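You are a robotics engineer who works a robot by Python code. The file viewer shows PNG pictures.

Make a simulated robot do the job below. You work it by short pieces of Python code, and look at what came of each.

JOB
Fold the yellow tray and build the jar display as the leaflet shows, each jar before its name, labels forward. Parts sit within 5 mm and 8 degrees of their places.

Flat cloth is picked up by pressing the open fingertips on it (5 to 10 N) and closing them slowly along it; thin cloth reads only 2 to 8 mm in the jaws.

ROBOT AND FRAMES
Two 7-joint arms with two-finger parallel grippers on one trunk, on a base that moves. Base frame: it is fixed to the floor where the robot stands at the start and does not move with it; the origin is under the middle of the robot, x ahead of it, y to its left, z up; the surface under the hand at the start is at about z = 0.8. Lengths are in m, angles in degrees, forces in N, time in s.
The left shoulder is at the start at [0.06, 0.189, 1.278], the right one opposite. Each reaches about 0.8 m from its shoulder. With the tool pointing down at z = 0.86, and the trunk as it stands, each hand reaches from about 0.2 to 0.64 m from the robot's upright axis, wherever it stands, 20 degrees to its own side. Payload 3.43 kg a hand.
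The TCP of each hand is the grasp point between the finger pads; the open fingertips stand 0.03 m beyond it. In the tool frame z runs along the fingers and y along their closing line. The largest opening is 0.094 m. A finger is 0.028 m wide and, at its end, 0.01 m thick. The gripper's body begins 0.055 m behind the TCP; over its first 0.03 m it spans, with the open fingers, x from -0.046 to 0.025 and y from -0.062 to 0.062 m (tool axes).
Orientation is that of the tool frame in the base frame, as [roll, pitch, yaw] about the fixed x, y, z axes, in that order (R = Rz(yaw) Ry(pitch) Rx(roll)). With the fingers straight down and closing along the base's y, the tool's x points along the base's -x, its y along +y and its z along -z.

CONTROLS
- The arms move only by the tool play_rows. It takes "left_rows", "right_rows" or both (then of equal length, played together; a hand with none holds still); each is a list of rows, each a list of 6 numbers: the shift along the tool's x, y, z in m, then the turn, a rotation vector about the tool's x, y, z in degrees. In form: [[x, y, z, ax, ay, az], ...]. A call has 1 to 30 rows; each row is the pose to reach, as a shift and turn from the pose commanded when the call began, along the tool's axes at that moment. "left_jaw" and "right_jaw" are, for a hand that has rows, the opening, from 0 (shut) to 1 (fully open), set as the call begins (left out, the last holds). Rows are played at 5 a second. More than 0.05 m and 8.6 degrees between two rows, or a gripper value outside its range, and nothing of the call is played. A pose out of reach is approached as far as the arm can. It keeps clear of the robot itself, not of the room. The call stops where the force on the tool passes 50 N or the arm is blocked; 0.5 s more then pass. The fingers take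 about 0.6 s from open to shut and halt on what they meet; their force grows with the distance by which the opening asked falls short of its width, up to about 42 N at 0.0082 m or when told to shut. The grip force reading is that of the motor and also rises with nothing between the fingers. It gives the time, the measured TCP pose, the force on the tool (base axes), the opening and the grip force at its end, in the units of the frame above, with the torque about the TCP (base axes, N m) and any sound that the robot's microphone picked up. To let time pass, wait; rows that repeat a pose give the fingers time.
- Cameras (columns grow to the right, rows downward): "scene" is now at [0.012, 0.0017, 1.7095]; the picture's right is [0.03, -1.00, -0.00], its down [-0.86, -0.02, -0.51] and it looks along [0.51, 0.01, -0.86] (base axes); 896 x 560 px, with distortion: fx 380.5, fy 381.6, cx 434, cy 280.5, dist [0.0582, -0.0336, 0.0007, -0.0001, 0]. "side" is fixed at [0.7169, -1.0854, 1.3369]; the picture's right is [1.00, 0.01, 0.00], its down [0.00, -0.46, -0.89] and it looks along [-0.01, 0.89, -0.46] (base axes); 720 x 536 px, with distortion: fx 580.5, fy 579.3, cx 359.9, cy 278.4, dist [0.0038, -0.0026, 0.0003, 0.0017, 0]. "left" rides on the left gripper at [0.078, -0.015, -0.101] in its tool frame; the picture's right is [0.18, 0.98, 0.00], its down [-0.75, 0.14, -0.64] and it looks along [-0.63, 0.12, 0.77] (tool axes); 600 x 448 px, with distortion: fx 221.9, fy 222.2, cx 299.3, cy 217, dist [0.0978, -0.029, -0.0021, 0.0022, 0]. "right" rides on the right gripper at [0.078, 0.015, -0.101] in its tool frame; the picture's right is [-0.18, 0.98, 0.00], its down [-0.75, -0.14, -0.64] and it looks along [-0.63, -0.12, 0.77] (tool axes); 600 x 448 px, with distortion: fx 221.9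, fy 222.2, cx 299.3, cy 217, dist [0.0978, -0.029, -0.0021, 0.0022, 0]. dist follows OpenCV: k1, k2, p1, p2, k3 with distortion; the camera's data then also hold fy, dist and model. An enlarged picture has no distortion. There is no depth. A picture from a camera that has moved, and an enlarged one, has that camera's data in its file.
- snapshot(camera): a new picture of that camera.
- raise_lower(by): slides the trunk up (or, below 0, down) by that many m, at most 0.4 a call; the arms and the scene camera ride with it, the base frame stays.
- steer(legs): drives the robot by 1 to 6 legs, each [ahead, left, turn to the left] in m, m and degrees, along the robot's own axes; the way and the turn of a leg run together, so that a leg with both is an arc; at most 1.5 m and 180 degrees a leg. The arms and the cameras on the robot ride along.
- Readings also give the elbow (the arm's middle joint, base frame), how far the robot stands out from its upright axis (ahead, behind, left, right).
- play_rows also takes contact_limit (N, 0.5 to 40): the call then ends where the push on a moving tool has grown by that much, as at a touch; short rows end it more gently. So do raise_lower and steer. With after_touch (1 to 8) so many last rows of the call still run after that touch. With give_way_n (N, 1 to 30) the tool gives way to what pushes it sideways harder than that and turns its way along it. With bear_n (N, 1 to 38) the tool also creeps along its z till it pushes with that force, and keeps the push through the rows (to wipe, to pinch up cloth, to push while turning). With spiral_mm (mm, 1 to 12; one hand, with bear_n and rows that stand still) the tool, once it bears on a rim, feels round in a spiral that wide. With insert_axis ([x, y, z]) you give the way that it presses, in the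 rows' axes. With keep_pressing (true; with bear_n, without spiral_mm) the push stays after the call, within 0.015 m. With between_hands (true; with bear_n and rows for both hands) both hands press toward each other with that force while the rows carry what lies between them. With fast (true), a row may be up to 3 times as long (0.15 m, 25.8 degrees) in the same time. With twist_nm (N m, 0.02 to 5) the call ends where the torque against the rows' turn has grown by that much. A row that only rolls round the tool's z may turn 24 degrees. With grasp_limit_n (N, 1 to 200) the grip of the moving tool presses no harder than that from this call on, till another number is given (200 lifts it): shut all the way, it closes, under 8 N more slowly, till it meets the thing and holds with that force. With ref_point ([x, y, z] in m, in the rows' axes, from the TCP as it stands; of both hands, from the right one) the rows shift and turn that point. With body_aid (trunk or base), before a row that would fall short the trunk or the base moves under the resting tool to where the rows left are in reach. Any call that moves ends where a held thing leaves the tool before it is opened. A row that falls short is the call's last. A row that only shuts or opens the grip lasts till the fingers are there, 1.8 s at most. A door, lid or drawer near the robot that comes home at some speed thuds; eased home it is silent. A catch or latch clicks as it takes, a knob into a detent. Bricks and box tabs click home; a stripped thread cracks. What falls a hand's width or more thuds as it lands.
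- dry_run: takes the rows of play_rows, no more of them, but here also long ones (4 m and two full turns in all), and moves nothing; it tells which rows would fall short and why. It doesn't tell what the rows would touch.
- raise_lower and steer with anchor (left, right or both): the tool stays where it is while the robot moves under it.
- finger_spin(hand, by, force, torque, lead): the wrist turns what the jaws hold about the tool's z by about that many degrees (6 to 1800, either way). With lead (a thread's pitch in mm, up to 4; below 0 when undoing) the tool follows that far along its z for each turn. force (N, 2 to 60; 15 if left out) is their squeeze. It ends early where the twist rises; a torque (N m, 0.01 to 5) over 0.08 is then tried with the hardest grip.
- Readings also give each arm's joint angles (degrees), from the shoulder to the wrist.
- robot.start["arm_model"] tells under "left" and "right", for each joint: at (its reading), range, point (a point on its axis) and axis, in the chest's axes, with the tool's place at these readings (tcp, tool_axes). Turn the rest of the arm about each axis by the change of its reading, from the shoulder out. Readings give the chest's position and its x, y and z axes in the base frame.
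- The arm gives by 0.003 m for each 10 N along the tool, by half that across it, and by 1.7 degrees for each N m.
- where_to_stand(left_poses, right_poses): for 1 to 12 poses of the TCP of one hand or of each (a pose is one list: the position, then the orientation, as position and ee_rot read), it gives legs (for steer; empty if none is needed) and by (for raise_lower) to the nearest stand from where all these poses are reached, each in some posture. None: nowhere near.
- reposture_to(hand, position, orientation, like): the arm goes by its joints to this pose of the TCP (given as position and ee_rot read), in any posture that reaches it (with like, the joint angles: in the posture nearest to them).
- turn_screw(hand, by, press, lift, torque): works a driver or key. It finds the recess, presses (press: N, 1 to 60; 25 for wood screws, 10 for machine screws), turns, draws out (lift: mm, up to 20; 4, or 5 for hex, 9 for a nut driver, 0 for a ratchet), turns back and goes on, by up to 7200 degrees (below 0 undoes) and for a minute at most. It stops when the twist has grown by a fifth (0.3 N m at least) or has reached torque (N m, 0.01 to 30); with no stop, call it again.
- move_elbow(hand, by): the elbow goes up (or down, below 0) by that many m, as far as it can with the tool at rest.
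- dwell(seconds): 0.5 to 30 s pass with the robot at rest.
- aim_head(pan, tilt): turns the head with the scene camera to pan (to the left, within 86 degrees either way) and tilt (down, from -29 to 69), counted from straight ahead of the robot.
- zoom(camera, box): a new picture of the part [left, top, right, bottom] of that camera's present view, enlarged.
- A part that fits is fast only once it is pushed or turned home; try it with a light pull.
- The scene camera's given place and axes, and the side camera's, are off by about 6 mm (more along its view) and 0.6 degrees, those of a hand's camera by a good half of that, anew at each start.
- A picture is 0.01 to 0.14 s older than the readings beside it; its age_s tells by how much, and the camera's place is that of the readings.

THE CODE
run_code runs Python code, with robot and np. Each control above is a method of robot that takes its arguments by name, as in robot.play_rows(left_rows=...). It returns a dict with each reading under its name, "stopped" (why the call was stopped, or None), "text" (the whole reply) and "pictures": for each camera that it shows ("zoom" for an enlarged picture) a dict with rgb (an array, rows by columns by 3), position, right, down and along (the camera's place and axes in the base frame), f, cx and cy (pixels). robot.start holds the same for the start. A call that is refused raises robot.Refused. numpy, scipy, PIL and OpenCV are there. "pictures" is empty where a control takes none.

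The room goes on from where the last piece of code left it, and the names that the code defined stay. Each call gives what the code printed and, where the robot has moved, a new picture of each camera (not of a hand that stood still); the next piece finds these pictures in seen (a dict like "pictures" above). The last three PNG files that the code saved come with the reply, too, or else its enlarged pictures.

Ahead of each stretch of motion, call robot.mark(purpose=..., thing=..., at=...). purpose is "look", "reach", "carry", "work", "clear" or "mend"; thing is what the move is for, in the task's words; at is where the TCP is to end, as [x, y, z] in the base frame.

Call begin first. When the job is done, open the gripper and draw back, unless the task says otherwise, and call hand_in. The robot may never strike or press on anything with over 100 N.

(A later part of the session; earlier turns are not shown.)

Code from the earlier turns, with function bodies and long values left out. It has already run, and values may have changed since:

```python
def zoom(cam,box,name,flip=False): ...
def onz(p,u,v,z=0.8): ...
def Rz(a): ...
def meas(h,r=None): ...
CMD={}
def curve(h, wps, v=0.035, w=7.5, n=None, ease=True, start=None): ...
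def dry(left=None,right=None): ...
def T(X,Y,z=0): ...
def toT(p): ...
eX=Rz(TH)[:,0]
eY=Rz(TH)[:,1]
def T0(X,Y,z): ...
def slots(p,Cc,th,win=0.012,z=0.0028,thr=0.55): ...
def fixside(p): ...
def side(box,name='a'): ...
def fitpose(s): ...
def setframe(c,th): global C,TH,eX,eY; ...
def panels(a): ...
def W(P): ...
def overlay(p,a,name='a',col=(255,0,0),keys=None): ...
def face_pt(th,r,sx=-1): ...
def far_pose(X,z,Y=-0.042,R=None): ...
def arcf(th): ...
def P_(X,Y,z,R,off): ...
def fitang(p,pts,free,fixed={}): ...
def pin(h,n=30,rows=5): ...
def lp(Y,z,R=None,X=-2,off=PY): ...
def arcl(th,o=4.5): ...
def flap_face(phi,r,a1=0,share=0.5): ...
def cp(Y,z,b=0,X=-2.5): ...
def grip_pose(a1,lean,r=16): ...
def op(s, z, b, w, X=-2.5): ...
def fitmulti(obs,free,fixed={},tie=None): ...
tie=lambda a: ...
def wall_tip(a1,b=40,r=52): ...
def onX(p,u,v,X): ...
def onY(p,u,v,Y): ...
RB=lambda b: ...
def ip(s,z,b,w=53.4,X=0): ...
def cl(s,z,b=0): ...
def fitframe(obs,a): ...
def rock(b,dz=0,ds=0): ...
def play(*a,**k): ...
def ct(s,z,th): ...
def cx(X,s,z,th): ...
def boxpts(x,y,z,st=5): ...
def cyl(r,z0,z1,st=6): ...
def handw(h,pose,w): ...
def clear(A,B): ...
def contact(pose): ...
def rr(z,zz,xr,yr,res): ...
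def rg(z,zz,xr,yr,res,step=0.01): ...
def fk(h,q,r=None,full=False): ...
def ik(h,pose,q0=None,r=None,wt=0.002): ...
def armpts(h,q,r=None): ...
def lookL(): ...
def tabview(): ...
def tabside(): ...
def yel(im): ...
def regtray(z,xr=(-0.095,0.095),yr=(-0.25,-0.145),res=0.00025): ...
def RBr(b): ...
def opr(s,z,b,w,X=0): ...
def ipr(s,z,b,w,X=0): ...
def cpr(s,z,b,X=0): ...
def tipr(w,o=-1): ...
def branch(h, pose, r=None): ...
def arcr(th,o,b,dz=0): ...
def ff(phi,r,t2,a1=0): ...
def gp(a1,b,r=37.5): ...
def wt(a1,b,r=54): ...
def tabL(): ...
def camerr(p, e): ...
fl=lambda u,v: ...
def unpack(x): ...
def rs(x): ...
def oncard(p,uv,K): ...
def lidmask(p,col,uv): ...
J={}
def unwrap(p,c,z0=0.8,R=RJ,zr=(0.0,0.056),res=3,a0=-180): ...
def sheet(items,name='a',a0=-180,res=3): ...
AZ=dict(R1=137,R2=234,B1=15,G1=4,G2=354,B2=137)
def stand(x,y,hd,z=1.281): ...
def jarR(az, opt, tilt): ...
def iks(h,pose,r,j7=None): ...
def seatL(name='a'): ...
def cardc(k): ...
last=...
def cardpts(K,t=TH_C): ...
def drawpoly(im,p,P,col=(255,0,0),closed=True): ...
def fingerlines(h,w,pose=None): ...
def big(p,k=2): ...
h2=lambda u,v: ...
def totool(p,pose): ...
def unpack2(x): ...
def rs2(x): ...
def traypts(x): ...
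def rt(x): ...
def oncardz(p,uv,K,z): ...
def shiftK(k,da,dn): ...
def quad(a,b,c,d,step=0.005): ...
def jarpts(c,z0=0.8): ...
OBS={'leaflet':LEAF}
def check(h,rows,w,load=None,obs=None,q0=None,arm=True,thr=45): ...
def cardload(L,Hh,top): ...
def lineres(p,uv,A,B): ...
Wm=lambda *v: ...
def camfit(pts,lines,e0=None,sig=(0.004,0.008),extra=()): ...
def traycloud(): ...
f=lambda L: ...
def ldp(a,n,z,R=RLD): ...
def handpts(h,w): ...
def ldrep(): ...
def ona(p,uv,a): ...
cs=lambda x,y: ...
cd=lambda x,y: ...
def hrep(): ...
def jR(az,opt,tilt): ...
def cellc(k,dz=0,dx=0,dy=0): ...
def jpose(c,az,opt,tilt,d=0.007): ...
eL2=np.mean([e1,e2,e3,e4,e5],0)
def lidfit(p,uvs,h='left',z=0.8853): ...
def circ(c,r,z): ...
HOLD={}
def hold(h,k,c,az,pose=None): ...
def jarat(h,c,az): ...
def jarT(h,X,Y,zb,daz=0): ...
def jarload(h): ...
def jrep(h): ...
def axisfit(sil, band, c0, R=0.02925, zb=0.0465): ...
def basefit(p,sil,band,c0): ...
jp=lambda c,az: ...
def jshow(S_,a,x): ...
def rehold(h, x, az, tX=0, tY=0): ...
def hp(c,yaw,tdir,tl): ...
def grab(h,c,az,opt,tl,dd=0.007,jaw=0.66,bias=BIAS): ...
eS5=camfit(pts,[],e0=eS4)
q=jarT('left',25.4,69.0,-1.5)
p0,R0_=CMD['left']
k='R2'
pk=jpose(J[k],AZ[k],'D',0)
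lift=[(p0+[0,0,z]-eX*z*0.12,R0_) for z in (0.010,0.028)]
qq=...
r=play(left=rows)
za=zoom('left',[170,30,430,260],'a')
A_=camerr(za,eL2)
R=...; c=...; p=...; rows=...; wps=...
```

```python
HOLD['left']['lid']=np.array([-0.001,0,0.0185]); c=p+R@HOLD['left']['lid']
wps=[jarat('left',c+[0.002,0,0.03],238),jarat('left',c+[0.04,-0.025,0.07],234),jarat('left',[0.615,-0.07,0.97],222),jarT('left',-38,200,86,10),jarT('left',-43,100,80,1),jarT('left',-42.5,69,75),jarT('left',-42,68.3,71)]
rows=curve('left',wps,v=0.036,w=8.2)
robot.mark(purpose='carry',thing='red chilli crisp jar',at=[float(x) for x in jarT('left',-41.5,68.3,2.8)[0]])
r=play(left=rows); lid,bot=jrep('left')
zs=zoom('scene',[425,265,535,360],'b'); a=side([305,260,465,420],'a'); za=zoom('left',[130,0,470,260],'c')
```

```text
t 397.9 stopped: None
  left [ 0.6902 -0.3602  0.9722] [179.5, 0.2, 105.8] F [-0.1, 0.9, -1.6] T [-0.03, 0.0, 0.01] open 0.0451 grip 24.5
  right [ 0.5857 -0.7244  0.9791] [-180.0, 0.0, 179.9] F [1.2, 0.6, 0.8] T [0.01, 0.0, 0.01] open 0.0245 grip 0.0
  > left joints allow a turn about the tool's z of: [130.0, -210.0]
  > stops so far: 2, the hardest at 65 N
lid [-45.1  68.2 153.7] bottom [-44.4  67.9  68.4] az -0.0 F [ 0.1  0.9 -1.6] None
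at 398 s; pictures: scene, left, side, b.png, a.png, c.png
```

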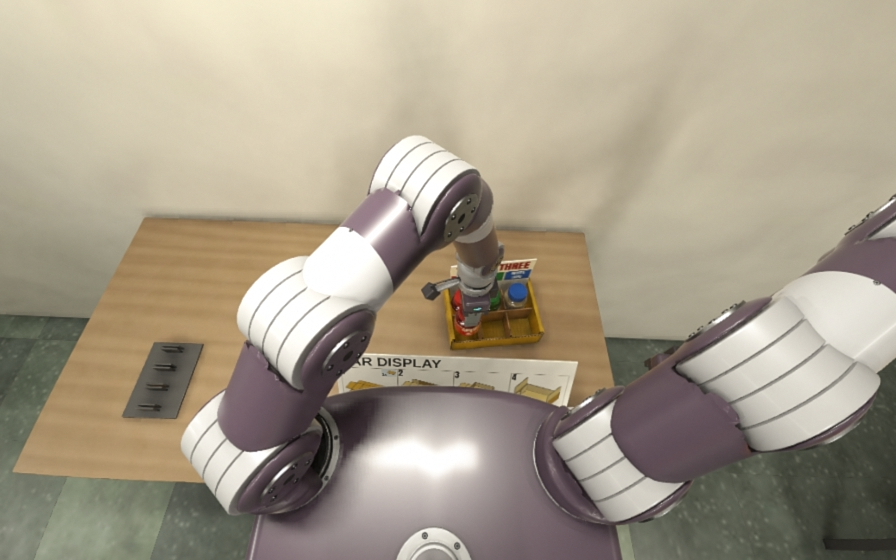

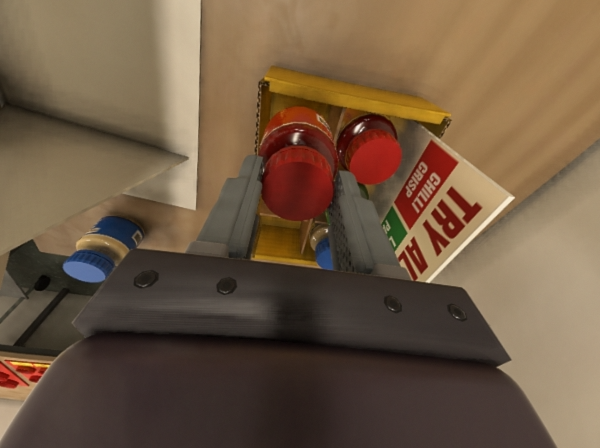

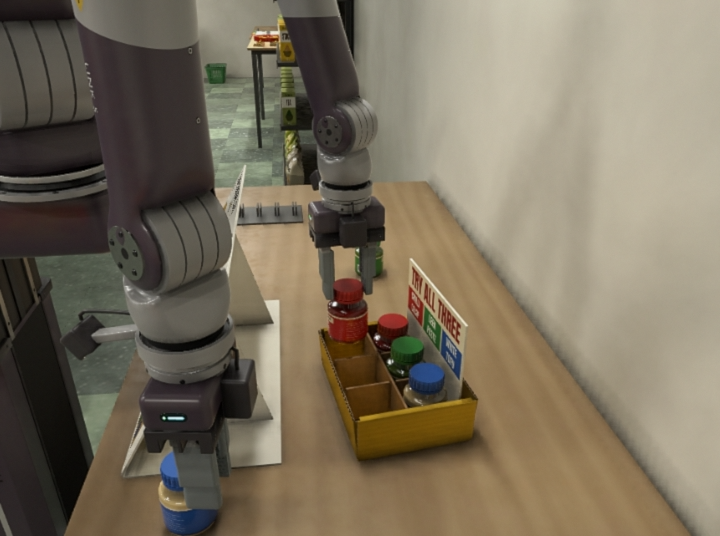

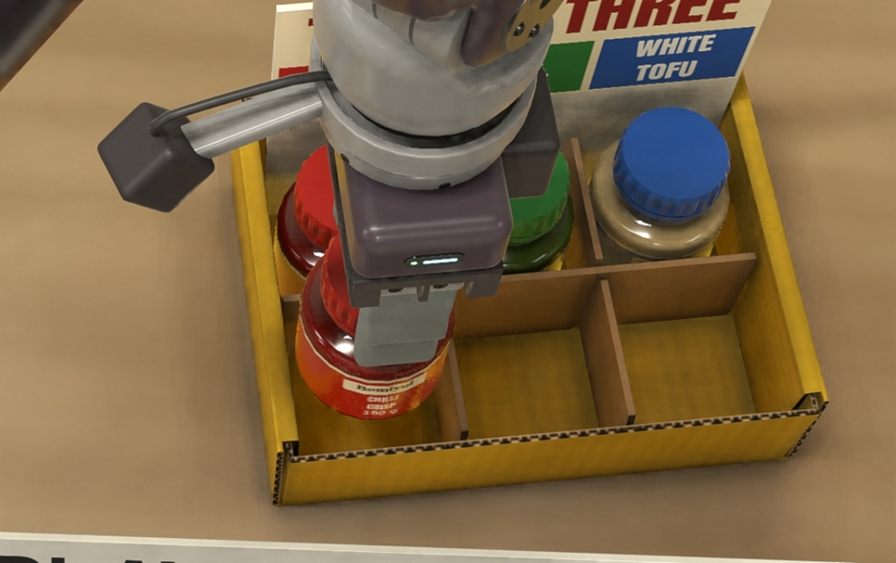

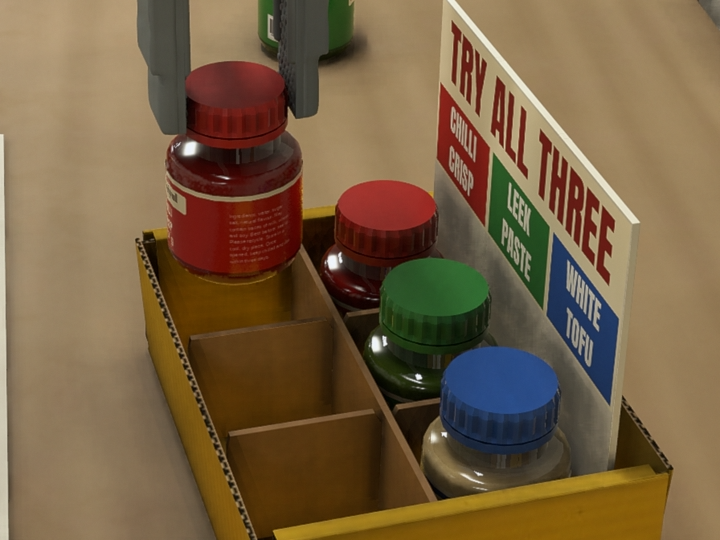

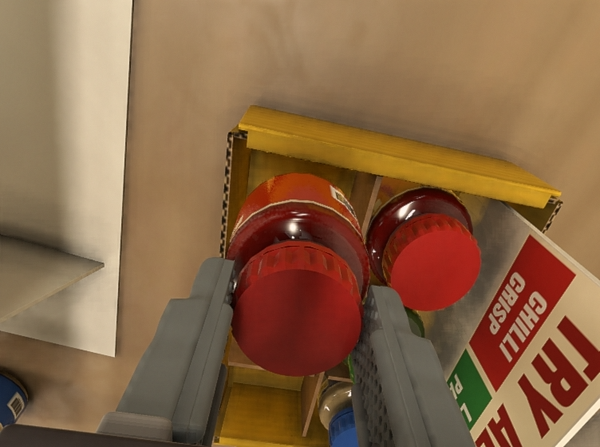

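```python
G=[((599,260),(396,406)),((464,431),(190,338)),((631,416),(228,434)),((604,280),(372,411))]
pts=[]
for s,d in G:
    X=toT(onz(a,*d,0.8556))*1000; pts.append((zs,s,tuple(X))); print(np.round(X,1))
eS6=camfit(pts,[],e0=eS5); S_=camerr(zs,eS6)
x=axisfit([(a,(166,175)),(a,(302,175)),(S_,(296,345)),(S_,(455,325))],[(a,(235,198)),(a,(182,188)),(a,(288,186)),(S_,(385,379)),(S_,(322,358)),(S_,(435,358))],bot)
sheet([('scene',unwrap(S_,x,x[2],a0=60)),('side',unwrap(a,x,x[2],a0=60))],'c',a0=60)
jshow(S_,a,x)
```

```text
[ -2.8 -31.1  55.6]
[-72.3  35.8  55.6]
[-72.3 -31.5  55.6]
[-13.1 -31.8  55.6]
e [-0.5 -1.  -3.1] [-0.62  0.01 -0.06] res [-0.8 -1.1  0.1 -0.2  0.3  0.   0.4  1.3]
axis [-43.9  71.1  70.4] res [-0.  -0.3 -0.   0.2 -0.3  0.4  0.2 -0.5  0.2 -0.4  0.2]
at 398 s; pictures: c.png, b.png
```

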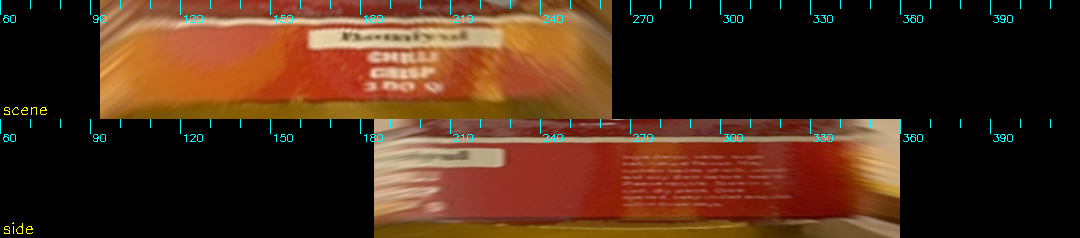

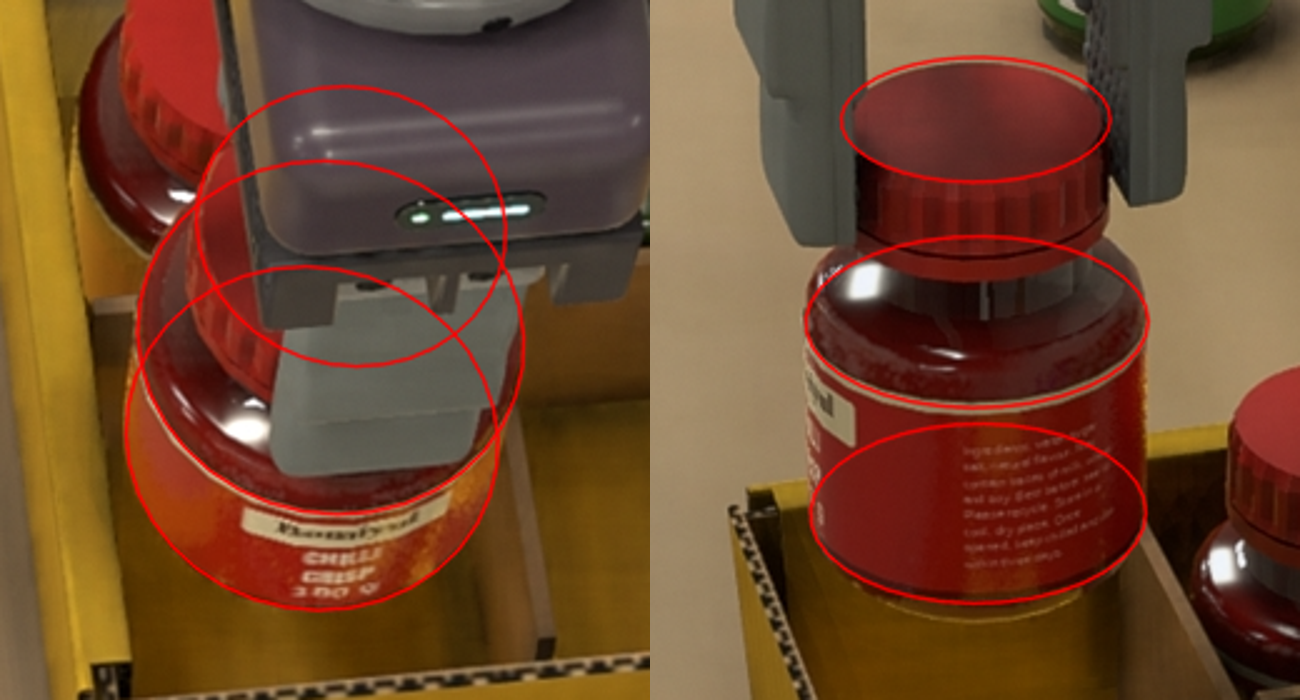

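```python
rehold('left',x,195.3,0)
rows=[jarT('left',-42.3,69.5,68.5),jarT('left',-41.7,69.0,64)]+[jarT('left',-41.6,69.0,z) for z in (59,54,49,44,39,34,29,24,19,14,10,7,5,3,1,-1)]
check('left',rows,55,jarload('left'),thr=15,arm=False)
r=play(left=rows,contact_limit=4); lid,bot=jrep('left')
zs=zoom('scene',[425,265,535,360],'b'); a=side([305,260,465,420],'a')
```

```text
lid in tool [ 1.8 -1.9 19.1]
{('hand', 'tray'): (np.float64(9.9), 17), ('hand', 'in R1'): (np.float64(4.8), 11), ('load', 'D1'): (np.float64(6.6), 16), ('load', 'tray'): (np.float64(1.8), 17), ('load', 'LD'): (np.float64(4.7), 4), ('load', 'in R1'): (np.float64(8.4), 15)}
t 402.2 stopped: stopped in row 18 (left hand): the force on the tool changed by as much as was asked; the commanded pose now lies on the row's line, as far along as the tool got
  left [ 0.6962 -0.3617  0.9051] [179.5, 0.1, 106.3] F [0.5, -0.5, -1.1] T [0.03, 0.05, -0.01] open 0.0451 grip 24.4
  right [ 0.5858 -0.7243  0.9792] [-180.0, 0.0, 179.9] F [-0.8, -0.7, 0.2] T [-0.03, 0.01, 0.01] open 0.0245 grip 0.1
  > left joints allow a turn about the tool's z of: [130.0, -210.0]
  > stops so far: 2, the hardest at 65 N
  > stopped in row 18 (left hand): the force on the tool changed by as much as was asked; the commanded pose now lies on the row's line, as far along as the tool got
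lid [-41.7  68.   85.9] bottom [-41.   67.9   0.6] az -0.1 F [ 0.3 -0.6 -1.1] stopped in row 18 (left hand): the force on the tool changed by as much as was asked; the commanded pose now lies on the row's line, as far along as the tool got
at 402 s; pictures: scene, left, side, b.png, a.png
```

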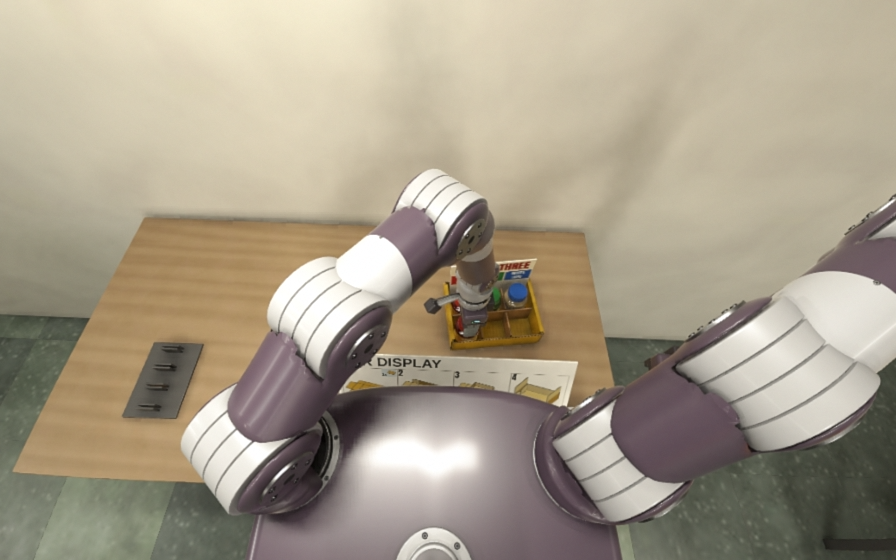

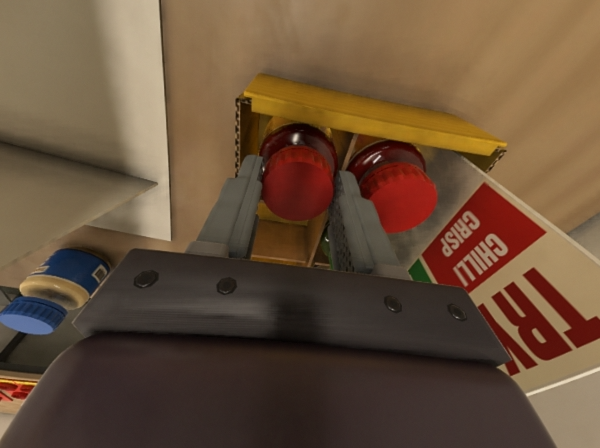

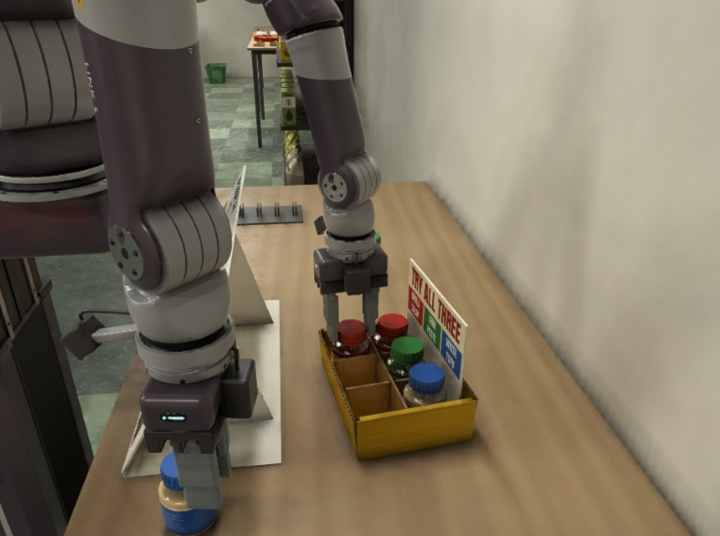

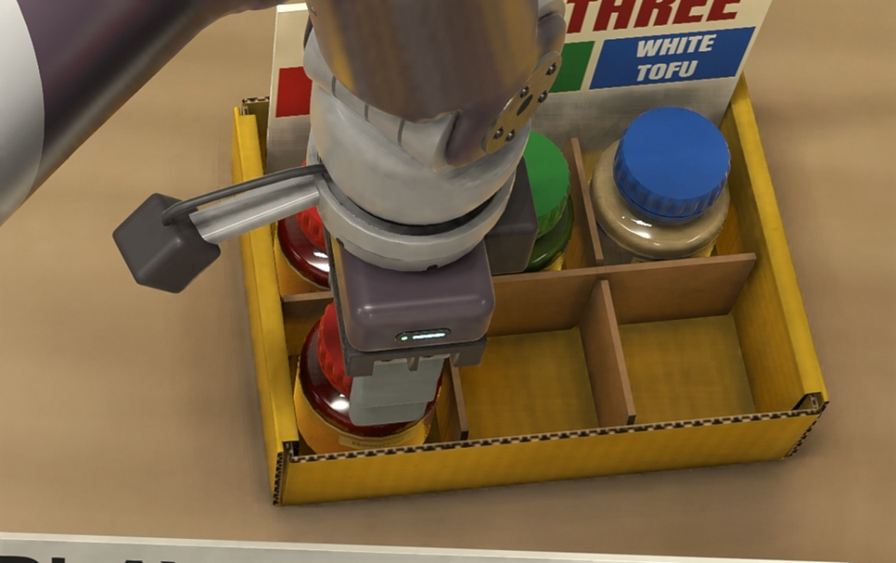

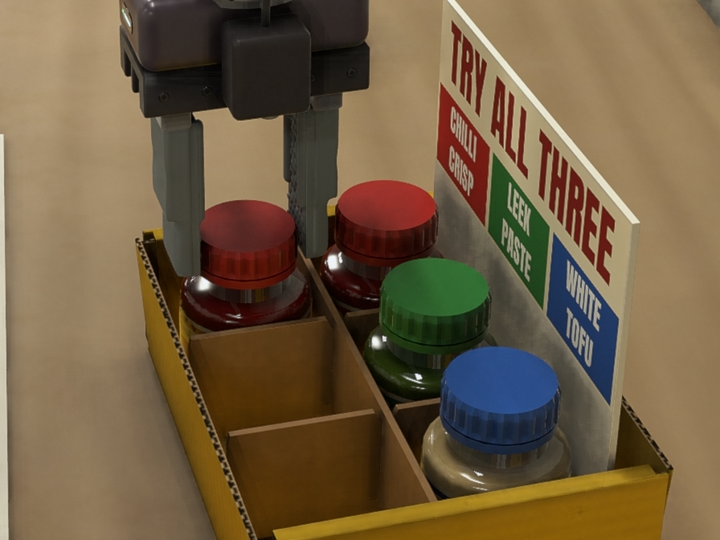

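```python
OBS['in R2']=jarpts(T(-0.0416,0.068),0.8028)
CMD['left']=jarT('left',-41.6,69.0,0.5)
p0,R0_=CMD['left']
robot.mark(purpose='clear',thing='red chilli crisp jar',at=[float(x) for x in p0+[0,0,0.04]])
r=play(left=[CMD['left']],left_jaw=0.575,quiet=True); print(r['left_opening'])
k='G1'; pk=jpose(J[k],AZ[k],'B',0)
lift=[(p0+[0,0,z],R0_) for z in (0.010,0.028)]
wps=[(p0+eY*0.014+[0,0,0.045],R0_),hp([0.70,-0.20,0.94],-45,0,0),hp([0.718,-0.06,0.93],-10,0,0),(pk[0]+[0,-0.005,0.036],pk[1]),(pk[0]+[0,0,0.024],pk[1])]
rows=lift+curve('left',wps,v=0.04,w=8.2,start=lift[-1],ease=True)
print(len(rows)); check('left',rows+[pk],55); dry(left=rows+[pk])
assert r['left_opening']>0.051
robot.mark(purpose='reach',thing='green leek paste jar',at=[float(x) for x in pk[0]])
r=play(left=rows); print((meas('left')[0]-CMD['left'][0])*1000, r['left_joint angles'])
za=zoom('left',[170,30,430,260],'a'); zs=zoom('scene',[430,240,560,360],'b'); a=side([330,200,410,285],'c')
```

```text
0.0543
14
{('hand', 'G1'): (np.float64(5.4), 14), ('hand', 'D1'): (np.float64(35.2), 0), ('hand', 'tray'): (np.float64(21.3), 0), ('hand', 'LD'): (np.float64(29.5), 0), ('hand', 'H'): (np.float64(43.7), 3), ('hand', 'in G2'): (np.float64(36.7), 0), ('hand', 'in R1'): (np.float64(5.2), 0), ('hand', 'in R2'): (np.float64(3.9), 0)}
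q end [ 12.   56.5  21.4  86.1   0.3  16.  -20.8   0. ] max err 0.0 j7 range -45 -20 j6 max 19
every row is in reach
t 406.0 stopped: None
  left [ 0.72   -0.0117  0.926 ] [-179.9, 0.3, -179.4] F [0.0, 0.4, 0.6] T [0.0, -0.01, -0.03] open 0.0543 grip 0.1
  right [ 0.5856 -0.7232  0.9785] [-179.9, 0.0, 179.9] F [0.3, 0.2, -0.5] T [0.01, 0.01, 0.0] open 0.0245 grip 0.0
  > left joints allow a turn about the tool's z of: [150.0, -190.0]
  > stops so far: 2, the hardest at 65 N
[-2.4 -0.7  1.7] [12.0, 50.8, 23.2, 88.8, 0.9, 17.0, -21.4]
at 406 s; pictures: scene, left, side, a.png, b.png, c.png
```

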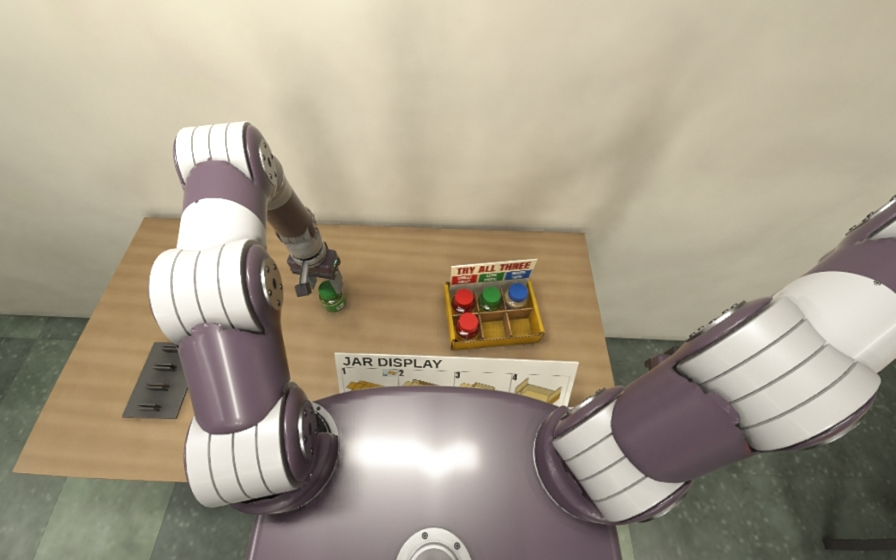

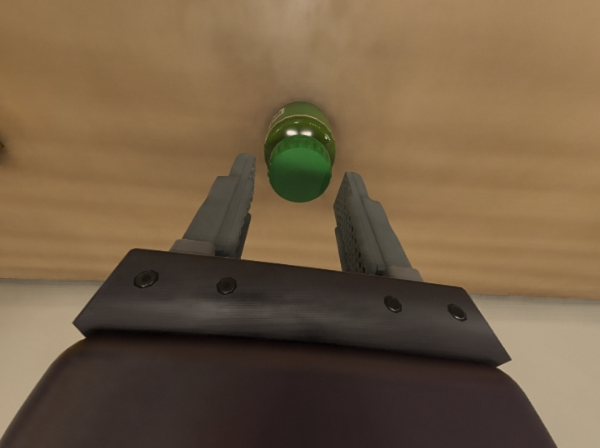

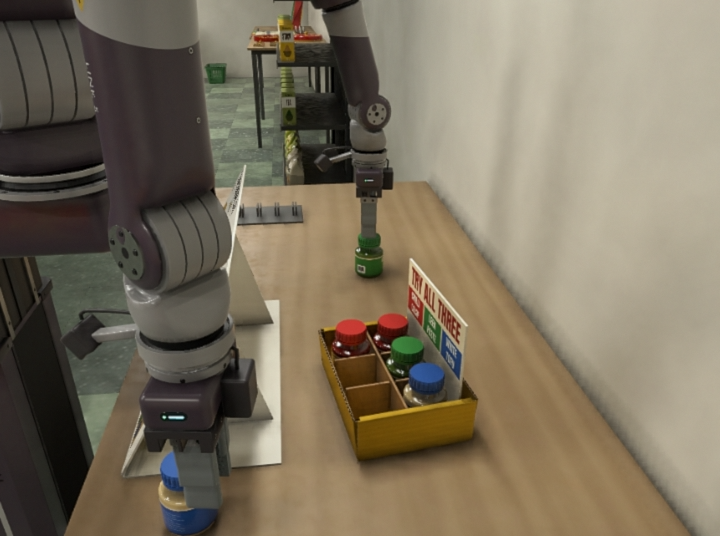

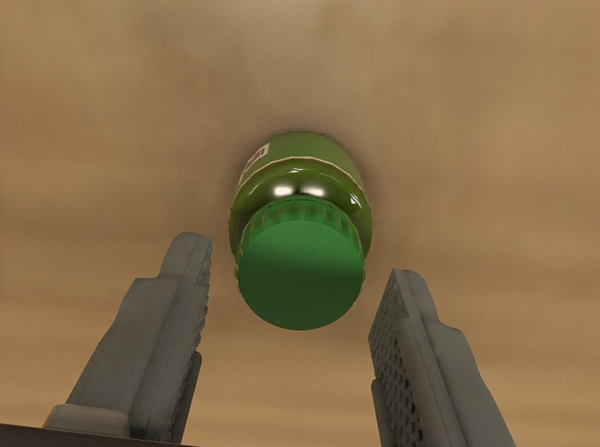

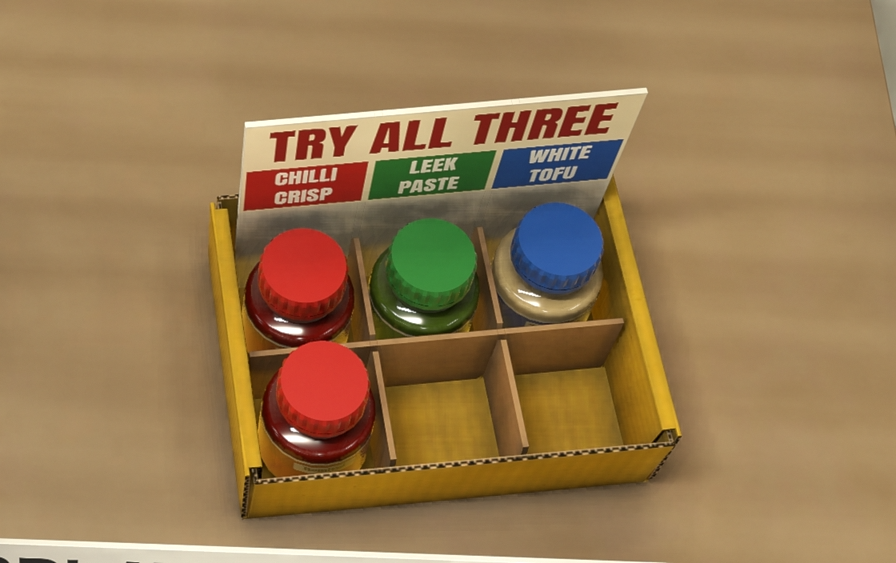

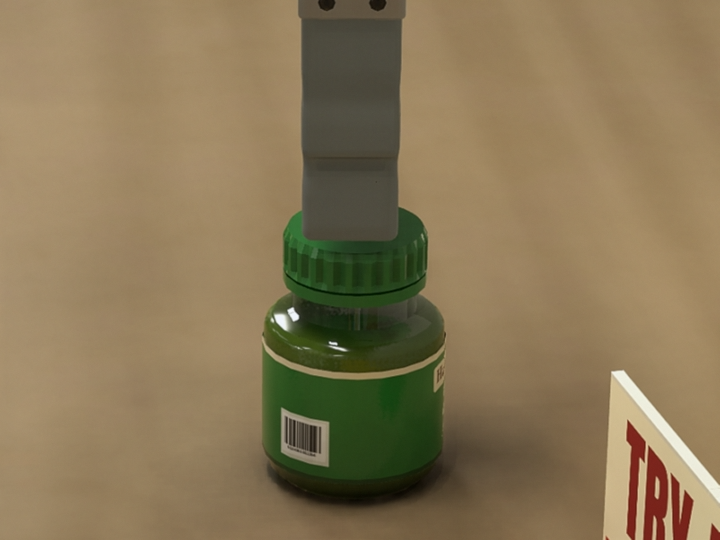

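```python
A_=camerr(za,eL2)
c=lidfit(A_,[(301,220),(238,274),(364,277),(301,330),(257,236),(345,238),(257,314),(345,315)])
c=grab('left',c,0.5,'B',0,0.007)
if c is not None:
    OBS.pop('G1',None); p,R=CMD['left']; HOLD['left']=dict(k='G1',lid=np.array([0,0,0.0165]),Rj=R.T@Rz(0.5)); c=p+R@HOLD['left']['lid']
    wps=[jarat('left',c+[0,0,0.025],0.5),jarat('left',c+[-0.01,-0.025,0.07],-18),jarT('left',-5,240,100,92),jarT('left',-38,120,106,42),jarT('left',-43,40,104,10),jarT('left',-43,3,88,0),jarT('left',-42,1.0,70)]
    rows=curve('left',wps,v=0.036,w=8.2); print(len(rows)); check('left',rows,45,jarload('left'),thr=50); dry(left=rows+[jarT('left',-41,1,2)])
```

```text
lid [ 0.7221 -0.0087  0.8853] r 21.4 res [ 0.1  0.2  0.2 -0.2  0.1 -0.4 -0.2  0.2] in tool [-2.   3.1 40.7]
move [  4.7   0.4 -25.7]
left over [ 1.2 -0.1 -0.6] [0.1092 0.3848 0.4   ]
t 407.9 stopped: None
  left [ 0.7264 -0.0111  0.9002] [-179.8, 0.5, -179.5] F [0.8, -0.1, 1.9] T [-0.12, 0.0, 0.03] open 0.0453 grip 24.9
  right [ 0.5854 -0.7232  0.9787] [-179.9, 0.0, 179.9] F [-1.2, 0.0, 0.2] T [0.03, -0.01, -0.04] open 0.0245 grip 0.1
  > left joints allow a turn about the tool's z of: [150.0, -190.0]
  > stops so far: 2, the hardest at 65 N
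23
{('load', 'D1'): (np.float64(14.8), 22), ('load', 'tray'): (np.float64(9.9), 22), ('load', 'D2'): (np.float64(15.2), 22), ('load', 'LD'): (np.float64(15.5), 22), ('load', 'in G2'): (np.float64(11.3), 22), ('load', 'in B1'): (np.float64(37.2), 22), ('load', 'in R1'): (np.float64(23.7), 18), ('load', 'in R2'): (np.float64(11.4), 20)}
q end [ -45.5   52.6   16.1   80.5    0.    30.8 -127.7    0. ] max err 0.0 j7 range -128 -20 j6 max 32
every row is in reach
at 408 s; pictures: scene, left, side
```

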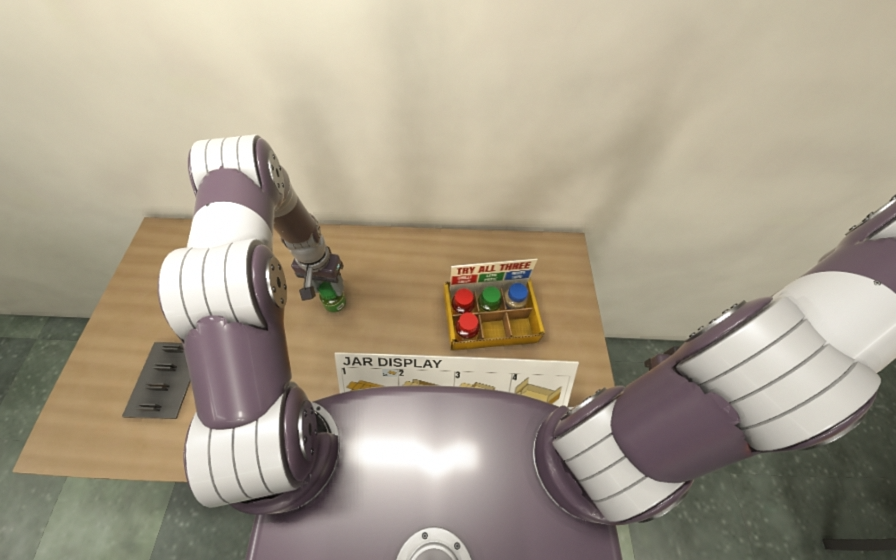

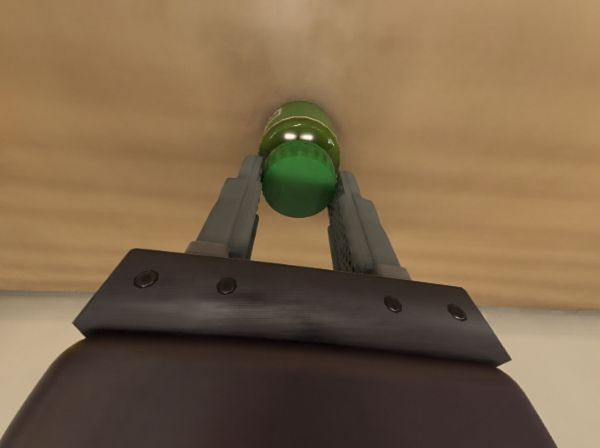

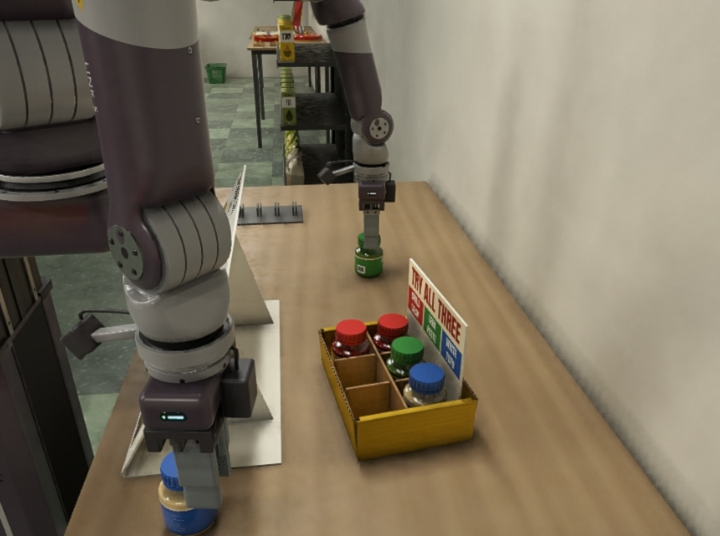

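```python
HOLD['left']['lid']=np.array([0.0015,0,0.0165]); c=p+R@HOLD['left']['lid']
wps=[jarat('left',c+[0,0,0.025],0.5),jarat('left',c+[-0.01,-0.025,0.07],-18),jarT('left',-5,240,100,92),jarT('left',-38,120,107,42),jarT('left',-43,40,105,10),jarT('left',-43,2,88,0),jarT('left',-42,0.5,70)]
rows=curve('left',wps,v=0.036,w=8.2)
robot.mark(purpose='carry',thing='green leek paste jar',at=[float(x) for x in jarT('left',-41.5,1,2.8)[0]])
r=play(left=rows); lid,bot=jrep('left')
zs=zoom('scene',[440,270,550,365],'b'); a=side([305,275,465,435],'a')
```

```text
t 412.9 stopped: None
  left [ 0.7085 -0.4267  0.9717] [179.9, 0.0, 15.9] F [-0.1, -0.6, -1.5] T [0.0, -0.03, -0.02] open 0.0453 grip 24.2
  right [ 0.5859 -0.7235  0.9788] [-179.9, 0.0, 179.9] F [-0.4, 0.2, 0.2] T [-0.01, 0.02, -0.02] open 0.0245 grip 0.0
  > left joints allow a turn about the tool's z of: [40.0, -300.0]
  > stops so far: 2, the hardest at 65 N
lid [-44.4   0.3 155.2] bottom [-44.4   0.2  69.9] az 0.1 F [-0.3 -0.5 -1.5] None
at 413 s; pictures: scene, left, side, b.png, a.png
```

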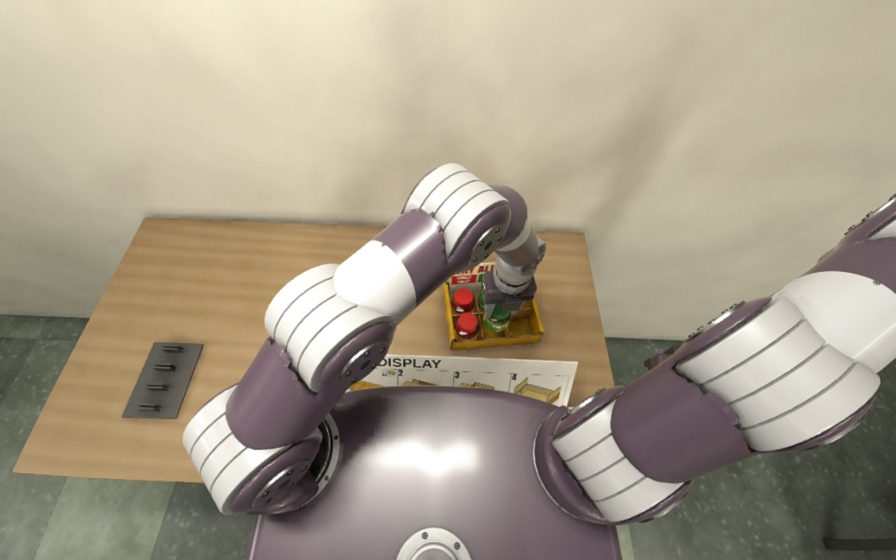

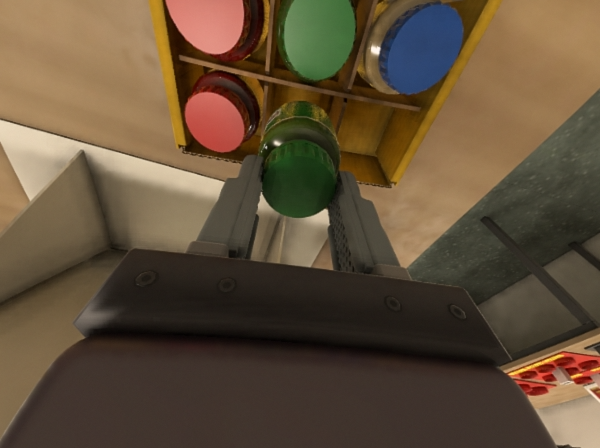

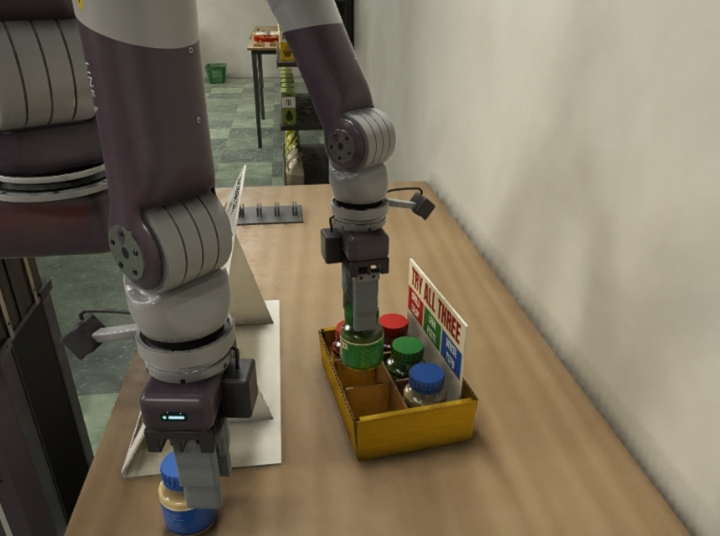

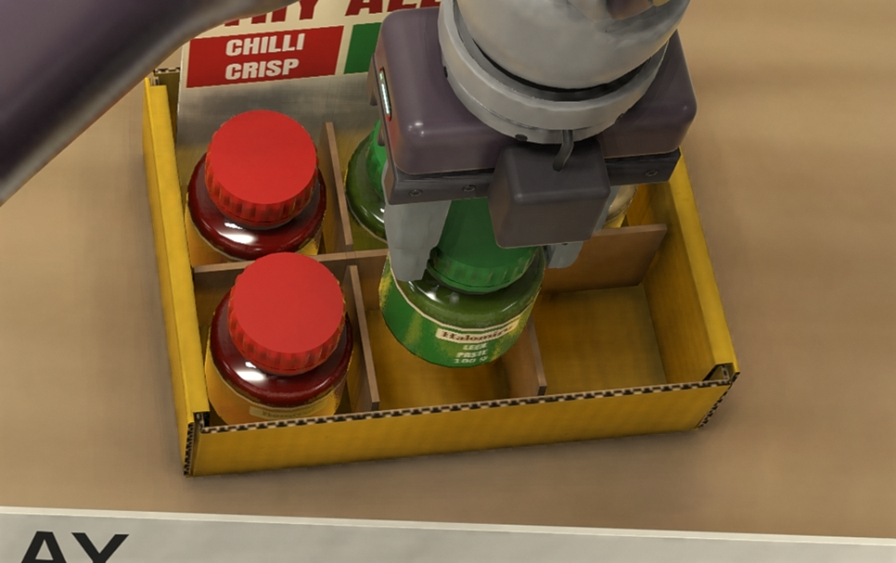

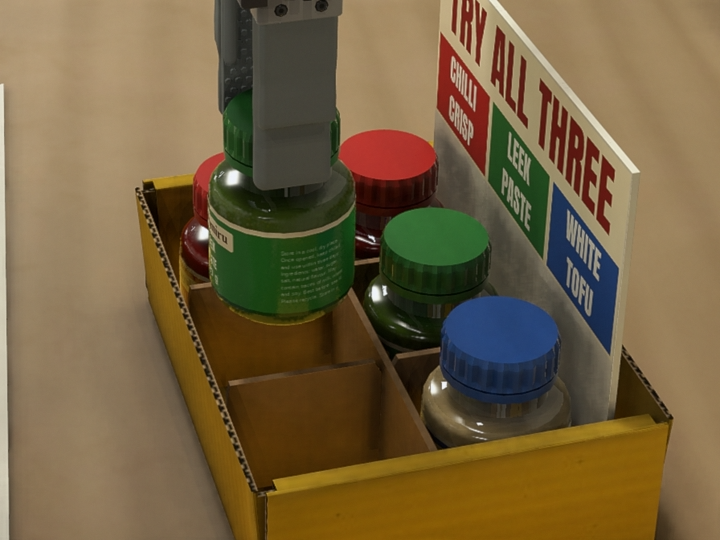

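```python
pts=[(zs,(376,402),(-72.3,35.7,55.6)),(zs,(543,387),(-72.3,-31.6,55.6)),(zs,(194,271),(-8.0,99.6,55.6)),(zs,(666,227),(-7.4,-95.9,55.6))]
print(np.round(toT(onz(a,229,383,0.8556))*1000,1),np.round(toT(onz(a,190,287,0.8556))*1000,1))
eS7=camfit(pts,[],e0=eS6); S_=camerr(zs,eS7)
x=axisfit([(a,(209,210)),(a,(356,212)),(S_,(379,295)),(S_,(544,275))],[(a,(283,235)),(a,(226,222)),(a,(340,222)),(S_,(475,329)),(S_,(410,304)),(S_,(525,309))],bot)
sheet([('scene',unwrap(S_,x,x[2],a0=60)),('side',unwrap(a,x,x[2],a0=60))],'c',a0=60)
jshow(S_,a,x)
```

```text
[-71.8 -31.2  55.6] [-72.2  36.2  55.6]
e [-0.2 -0.4 -1.5] [-0.53  0.05  0.23] res [-0.8  1.1 -0.2  0.5  1.5 -1.  -0.5 -0.6]
axis [-41.2   2.2  71. ] res [ 0.1  0.  -0.8 -0.6 -0.3  0.2  0.2 -0.2  0.3 -0.2  0.1]
at 413 s; pictures: c.png, b.png
```

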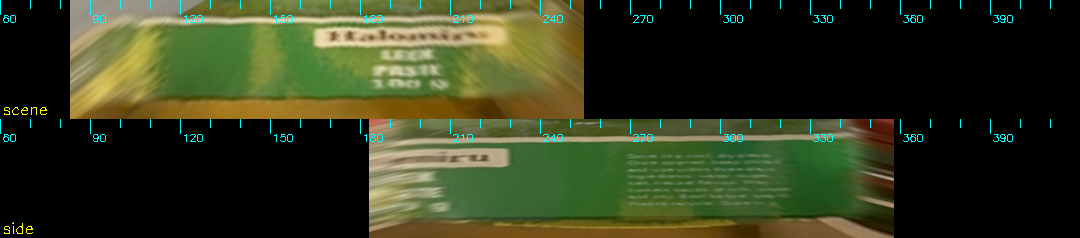

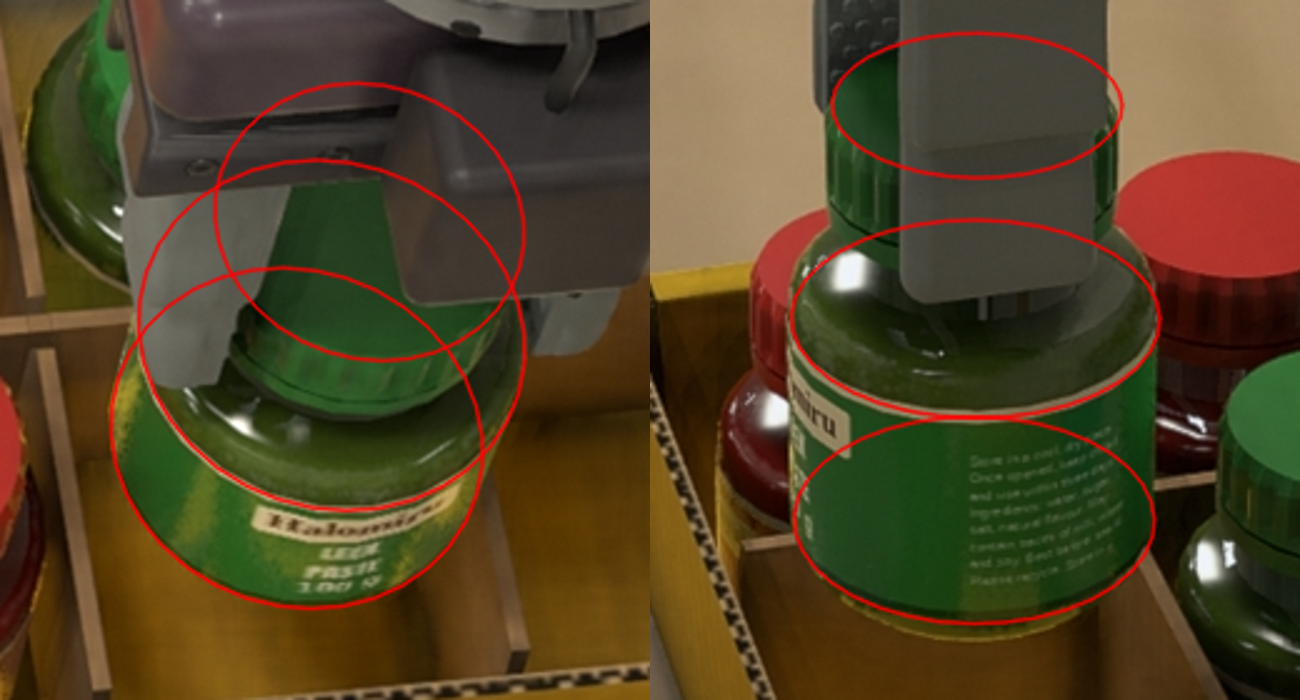

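```python
rehold('left',x,196.8,0)
rows=[jarT('left',-42.2,2.0,67,0.4),jarT('left',-42.6,2.0,63)]+[jarT('left',-42.6,2.0,z) for z in (59,54,49,44,39,34,29,24,19,14,10,7,5,3,1,-1)]
check('left',rows,55,jarload('left'),thr=15,arm=False)
r=play(left=rows,contact_limit=4); lid,bot=jrep('left')
zs=zoom('scene',[440,270,550,365],'b'); a=side([305,275,465,435],'a')
```

```text
lid in tool [ 2.3 -1.7 15.5]
{('hand', 'D1'): (np.float64(14.2), 17), ('hand', 'D2'): (np.float64(14.3), 17), ('hand', 'in R2'): (np.float64(7.4), 17), ('load', 'D1'): (np.float64(2.3), 16), ('load', 'tray'): (np.float64(3.2), 15), ('load', 'D2'): (np.float64(5.7), 16), ('load', 'LD'): (np.float64(5.7), 17), ('load', 'in G2'): (np.float64(9.4), 15), ('load', 'in R2'): (np.float64(7.8), 1)}
t 417.1 stopped: stopped in row 18 (left hand): the force on the tool changed by as much as was asked; the commanded pose now lies on the row's line, as far along as the tool got
  left [ 0.7107 -0.4266  0.9034] [179.9, -0.1, 15.1] F [-0.3, 0.3, -2.0] T [0.03, 0.01, -0.04] open 0.0453 grip 24.4
  right [ 0.5858 -0.7254  0.9794] [-180.0, 0.0, 179.9] F [-0.2, 0.7, -0.4] T [-0.01, 0.04, 0.0] open 0.0245 grip 0.0
  > left joints allow a turn about the tool's z of: [40.0, -300.0]
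  > stops so far: 2, the hardest at 65 N
  > stopped in row 18 (left hand): the force on the tool changed by as much as was asked; the commanded pose now lies on the row's line, as far along as the tool got
lid [-41.4   1.4  87.9] bottom [-41.3   1.3   2.6] az 0.2 F [-0.2  0.4 -2. ] stopped in row 18 (left hand): the force on the tool changed by as much as was asked; the commanded pose now lies on the row's line, as far along as the tool got
at 417 s; pictures: scene, left, side, b.png, a.png
```

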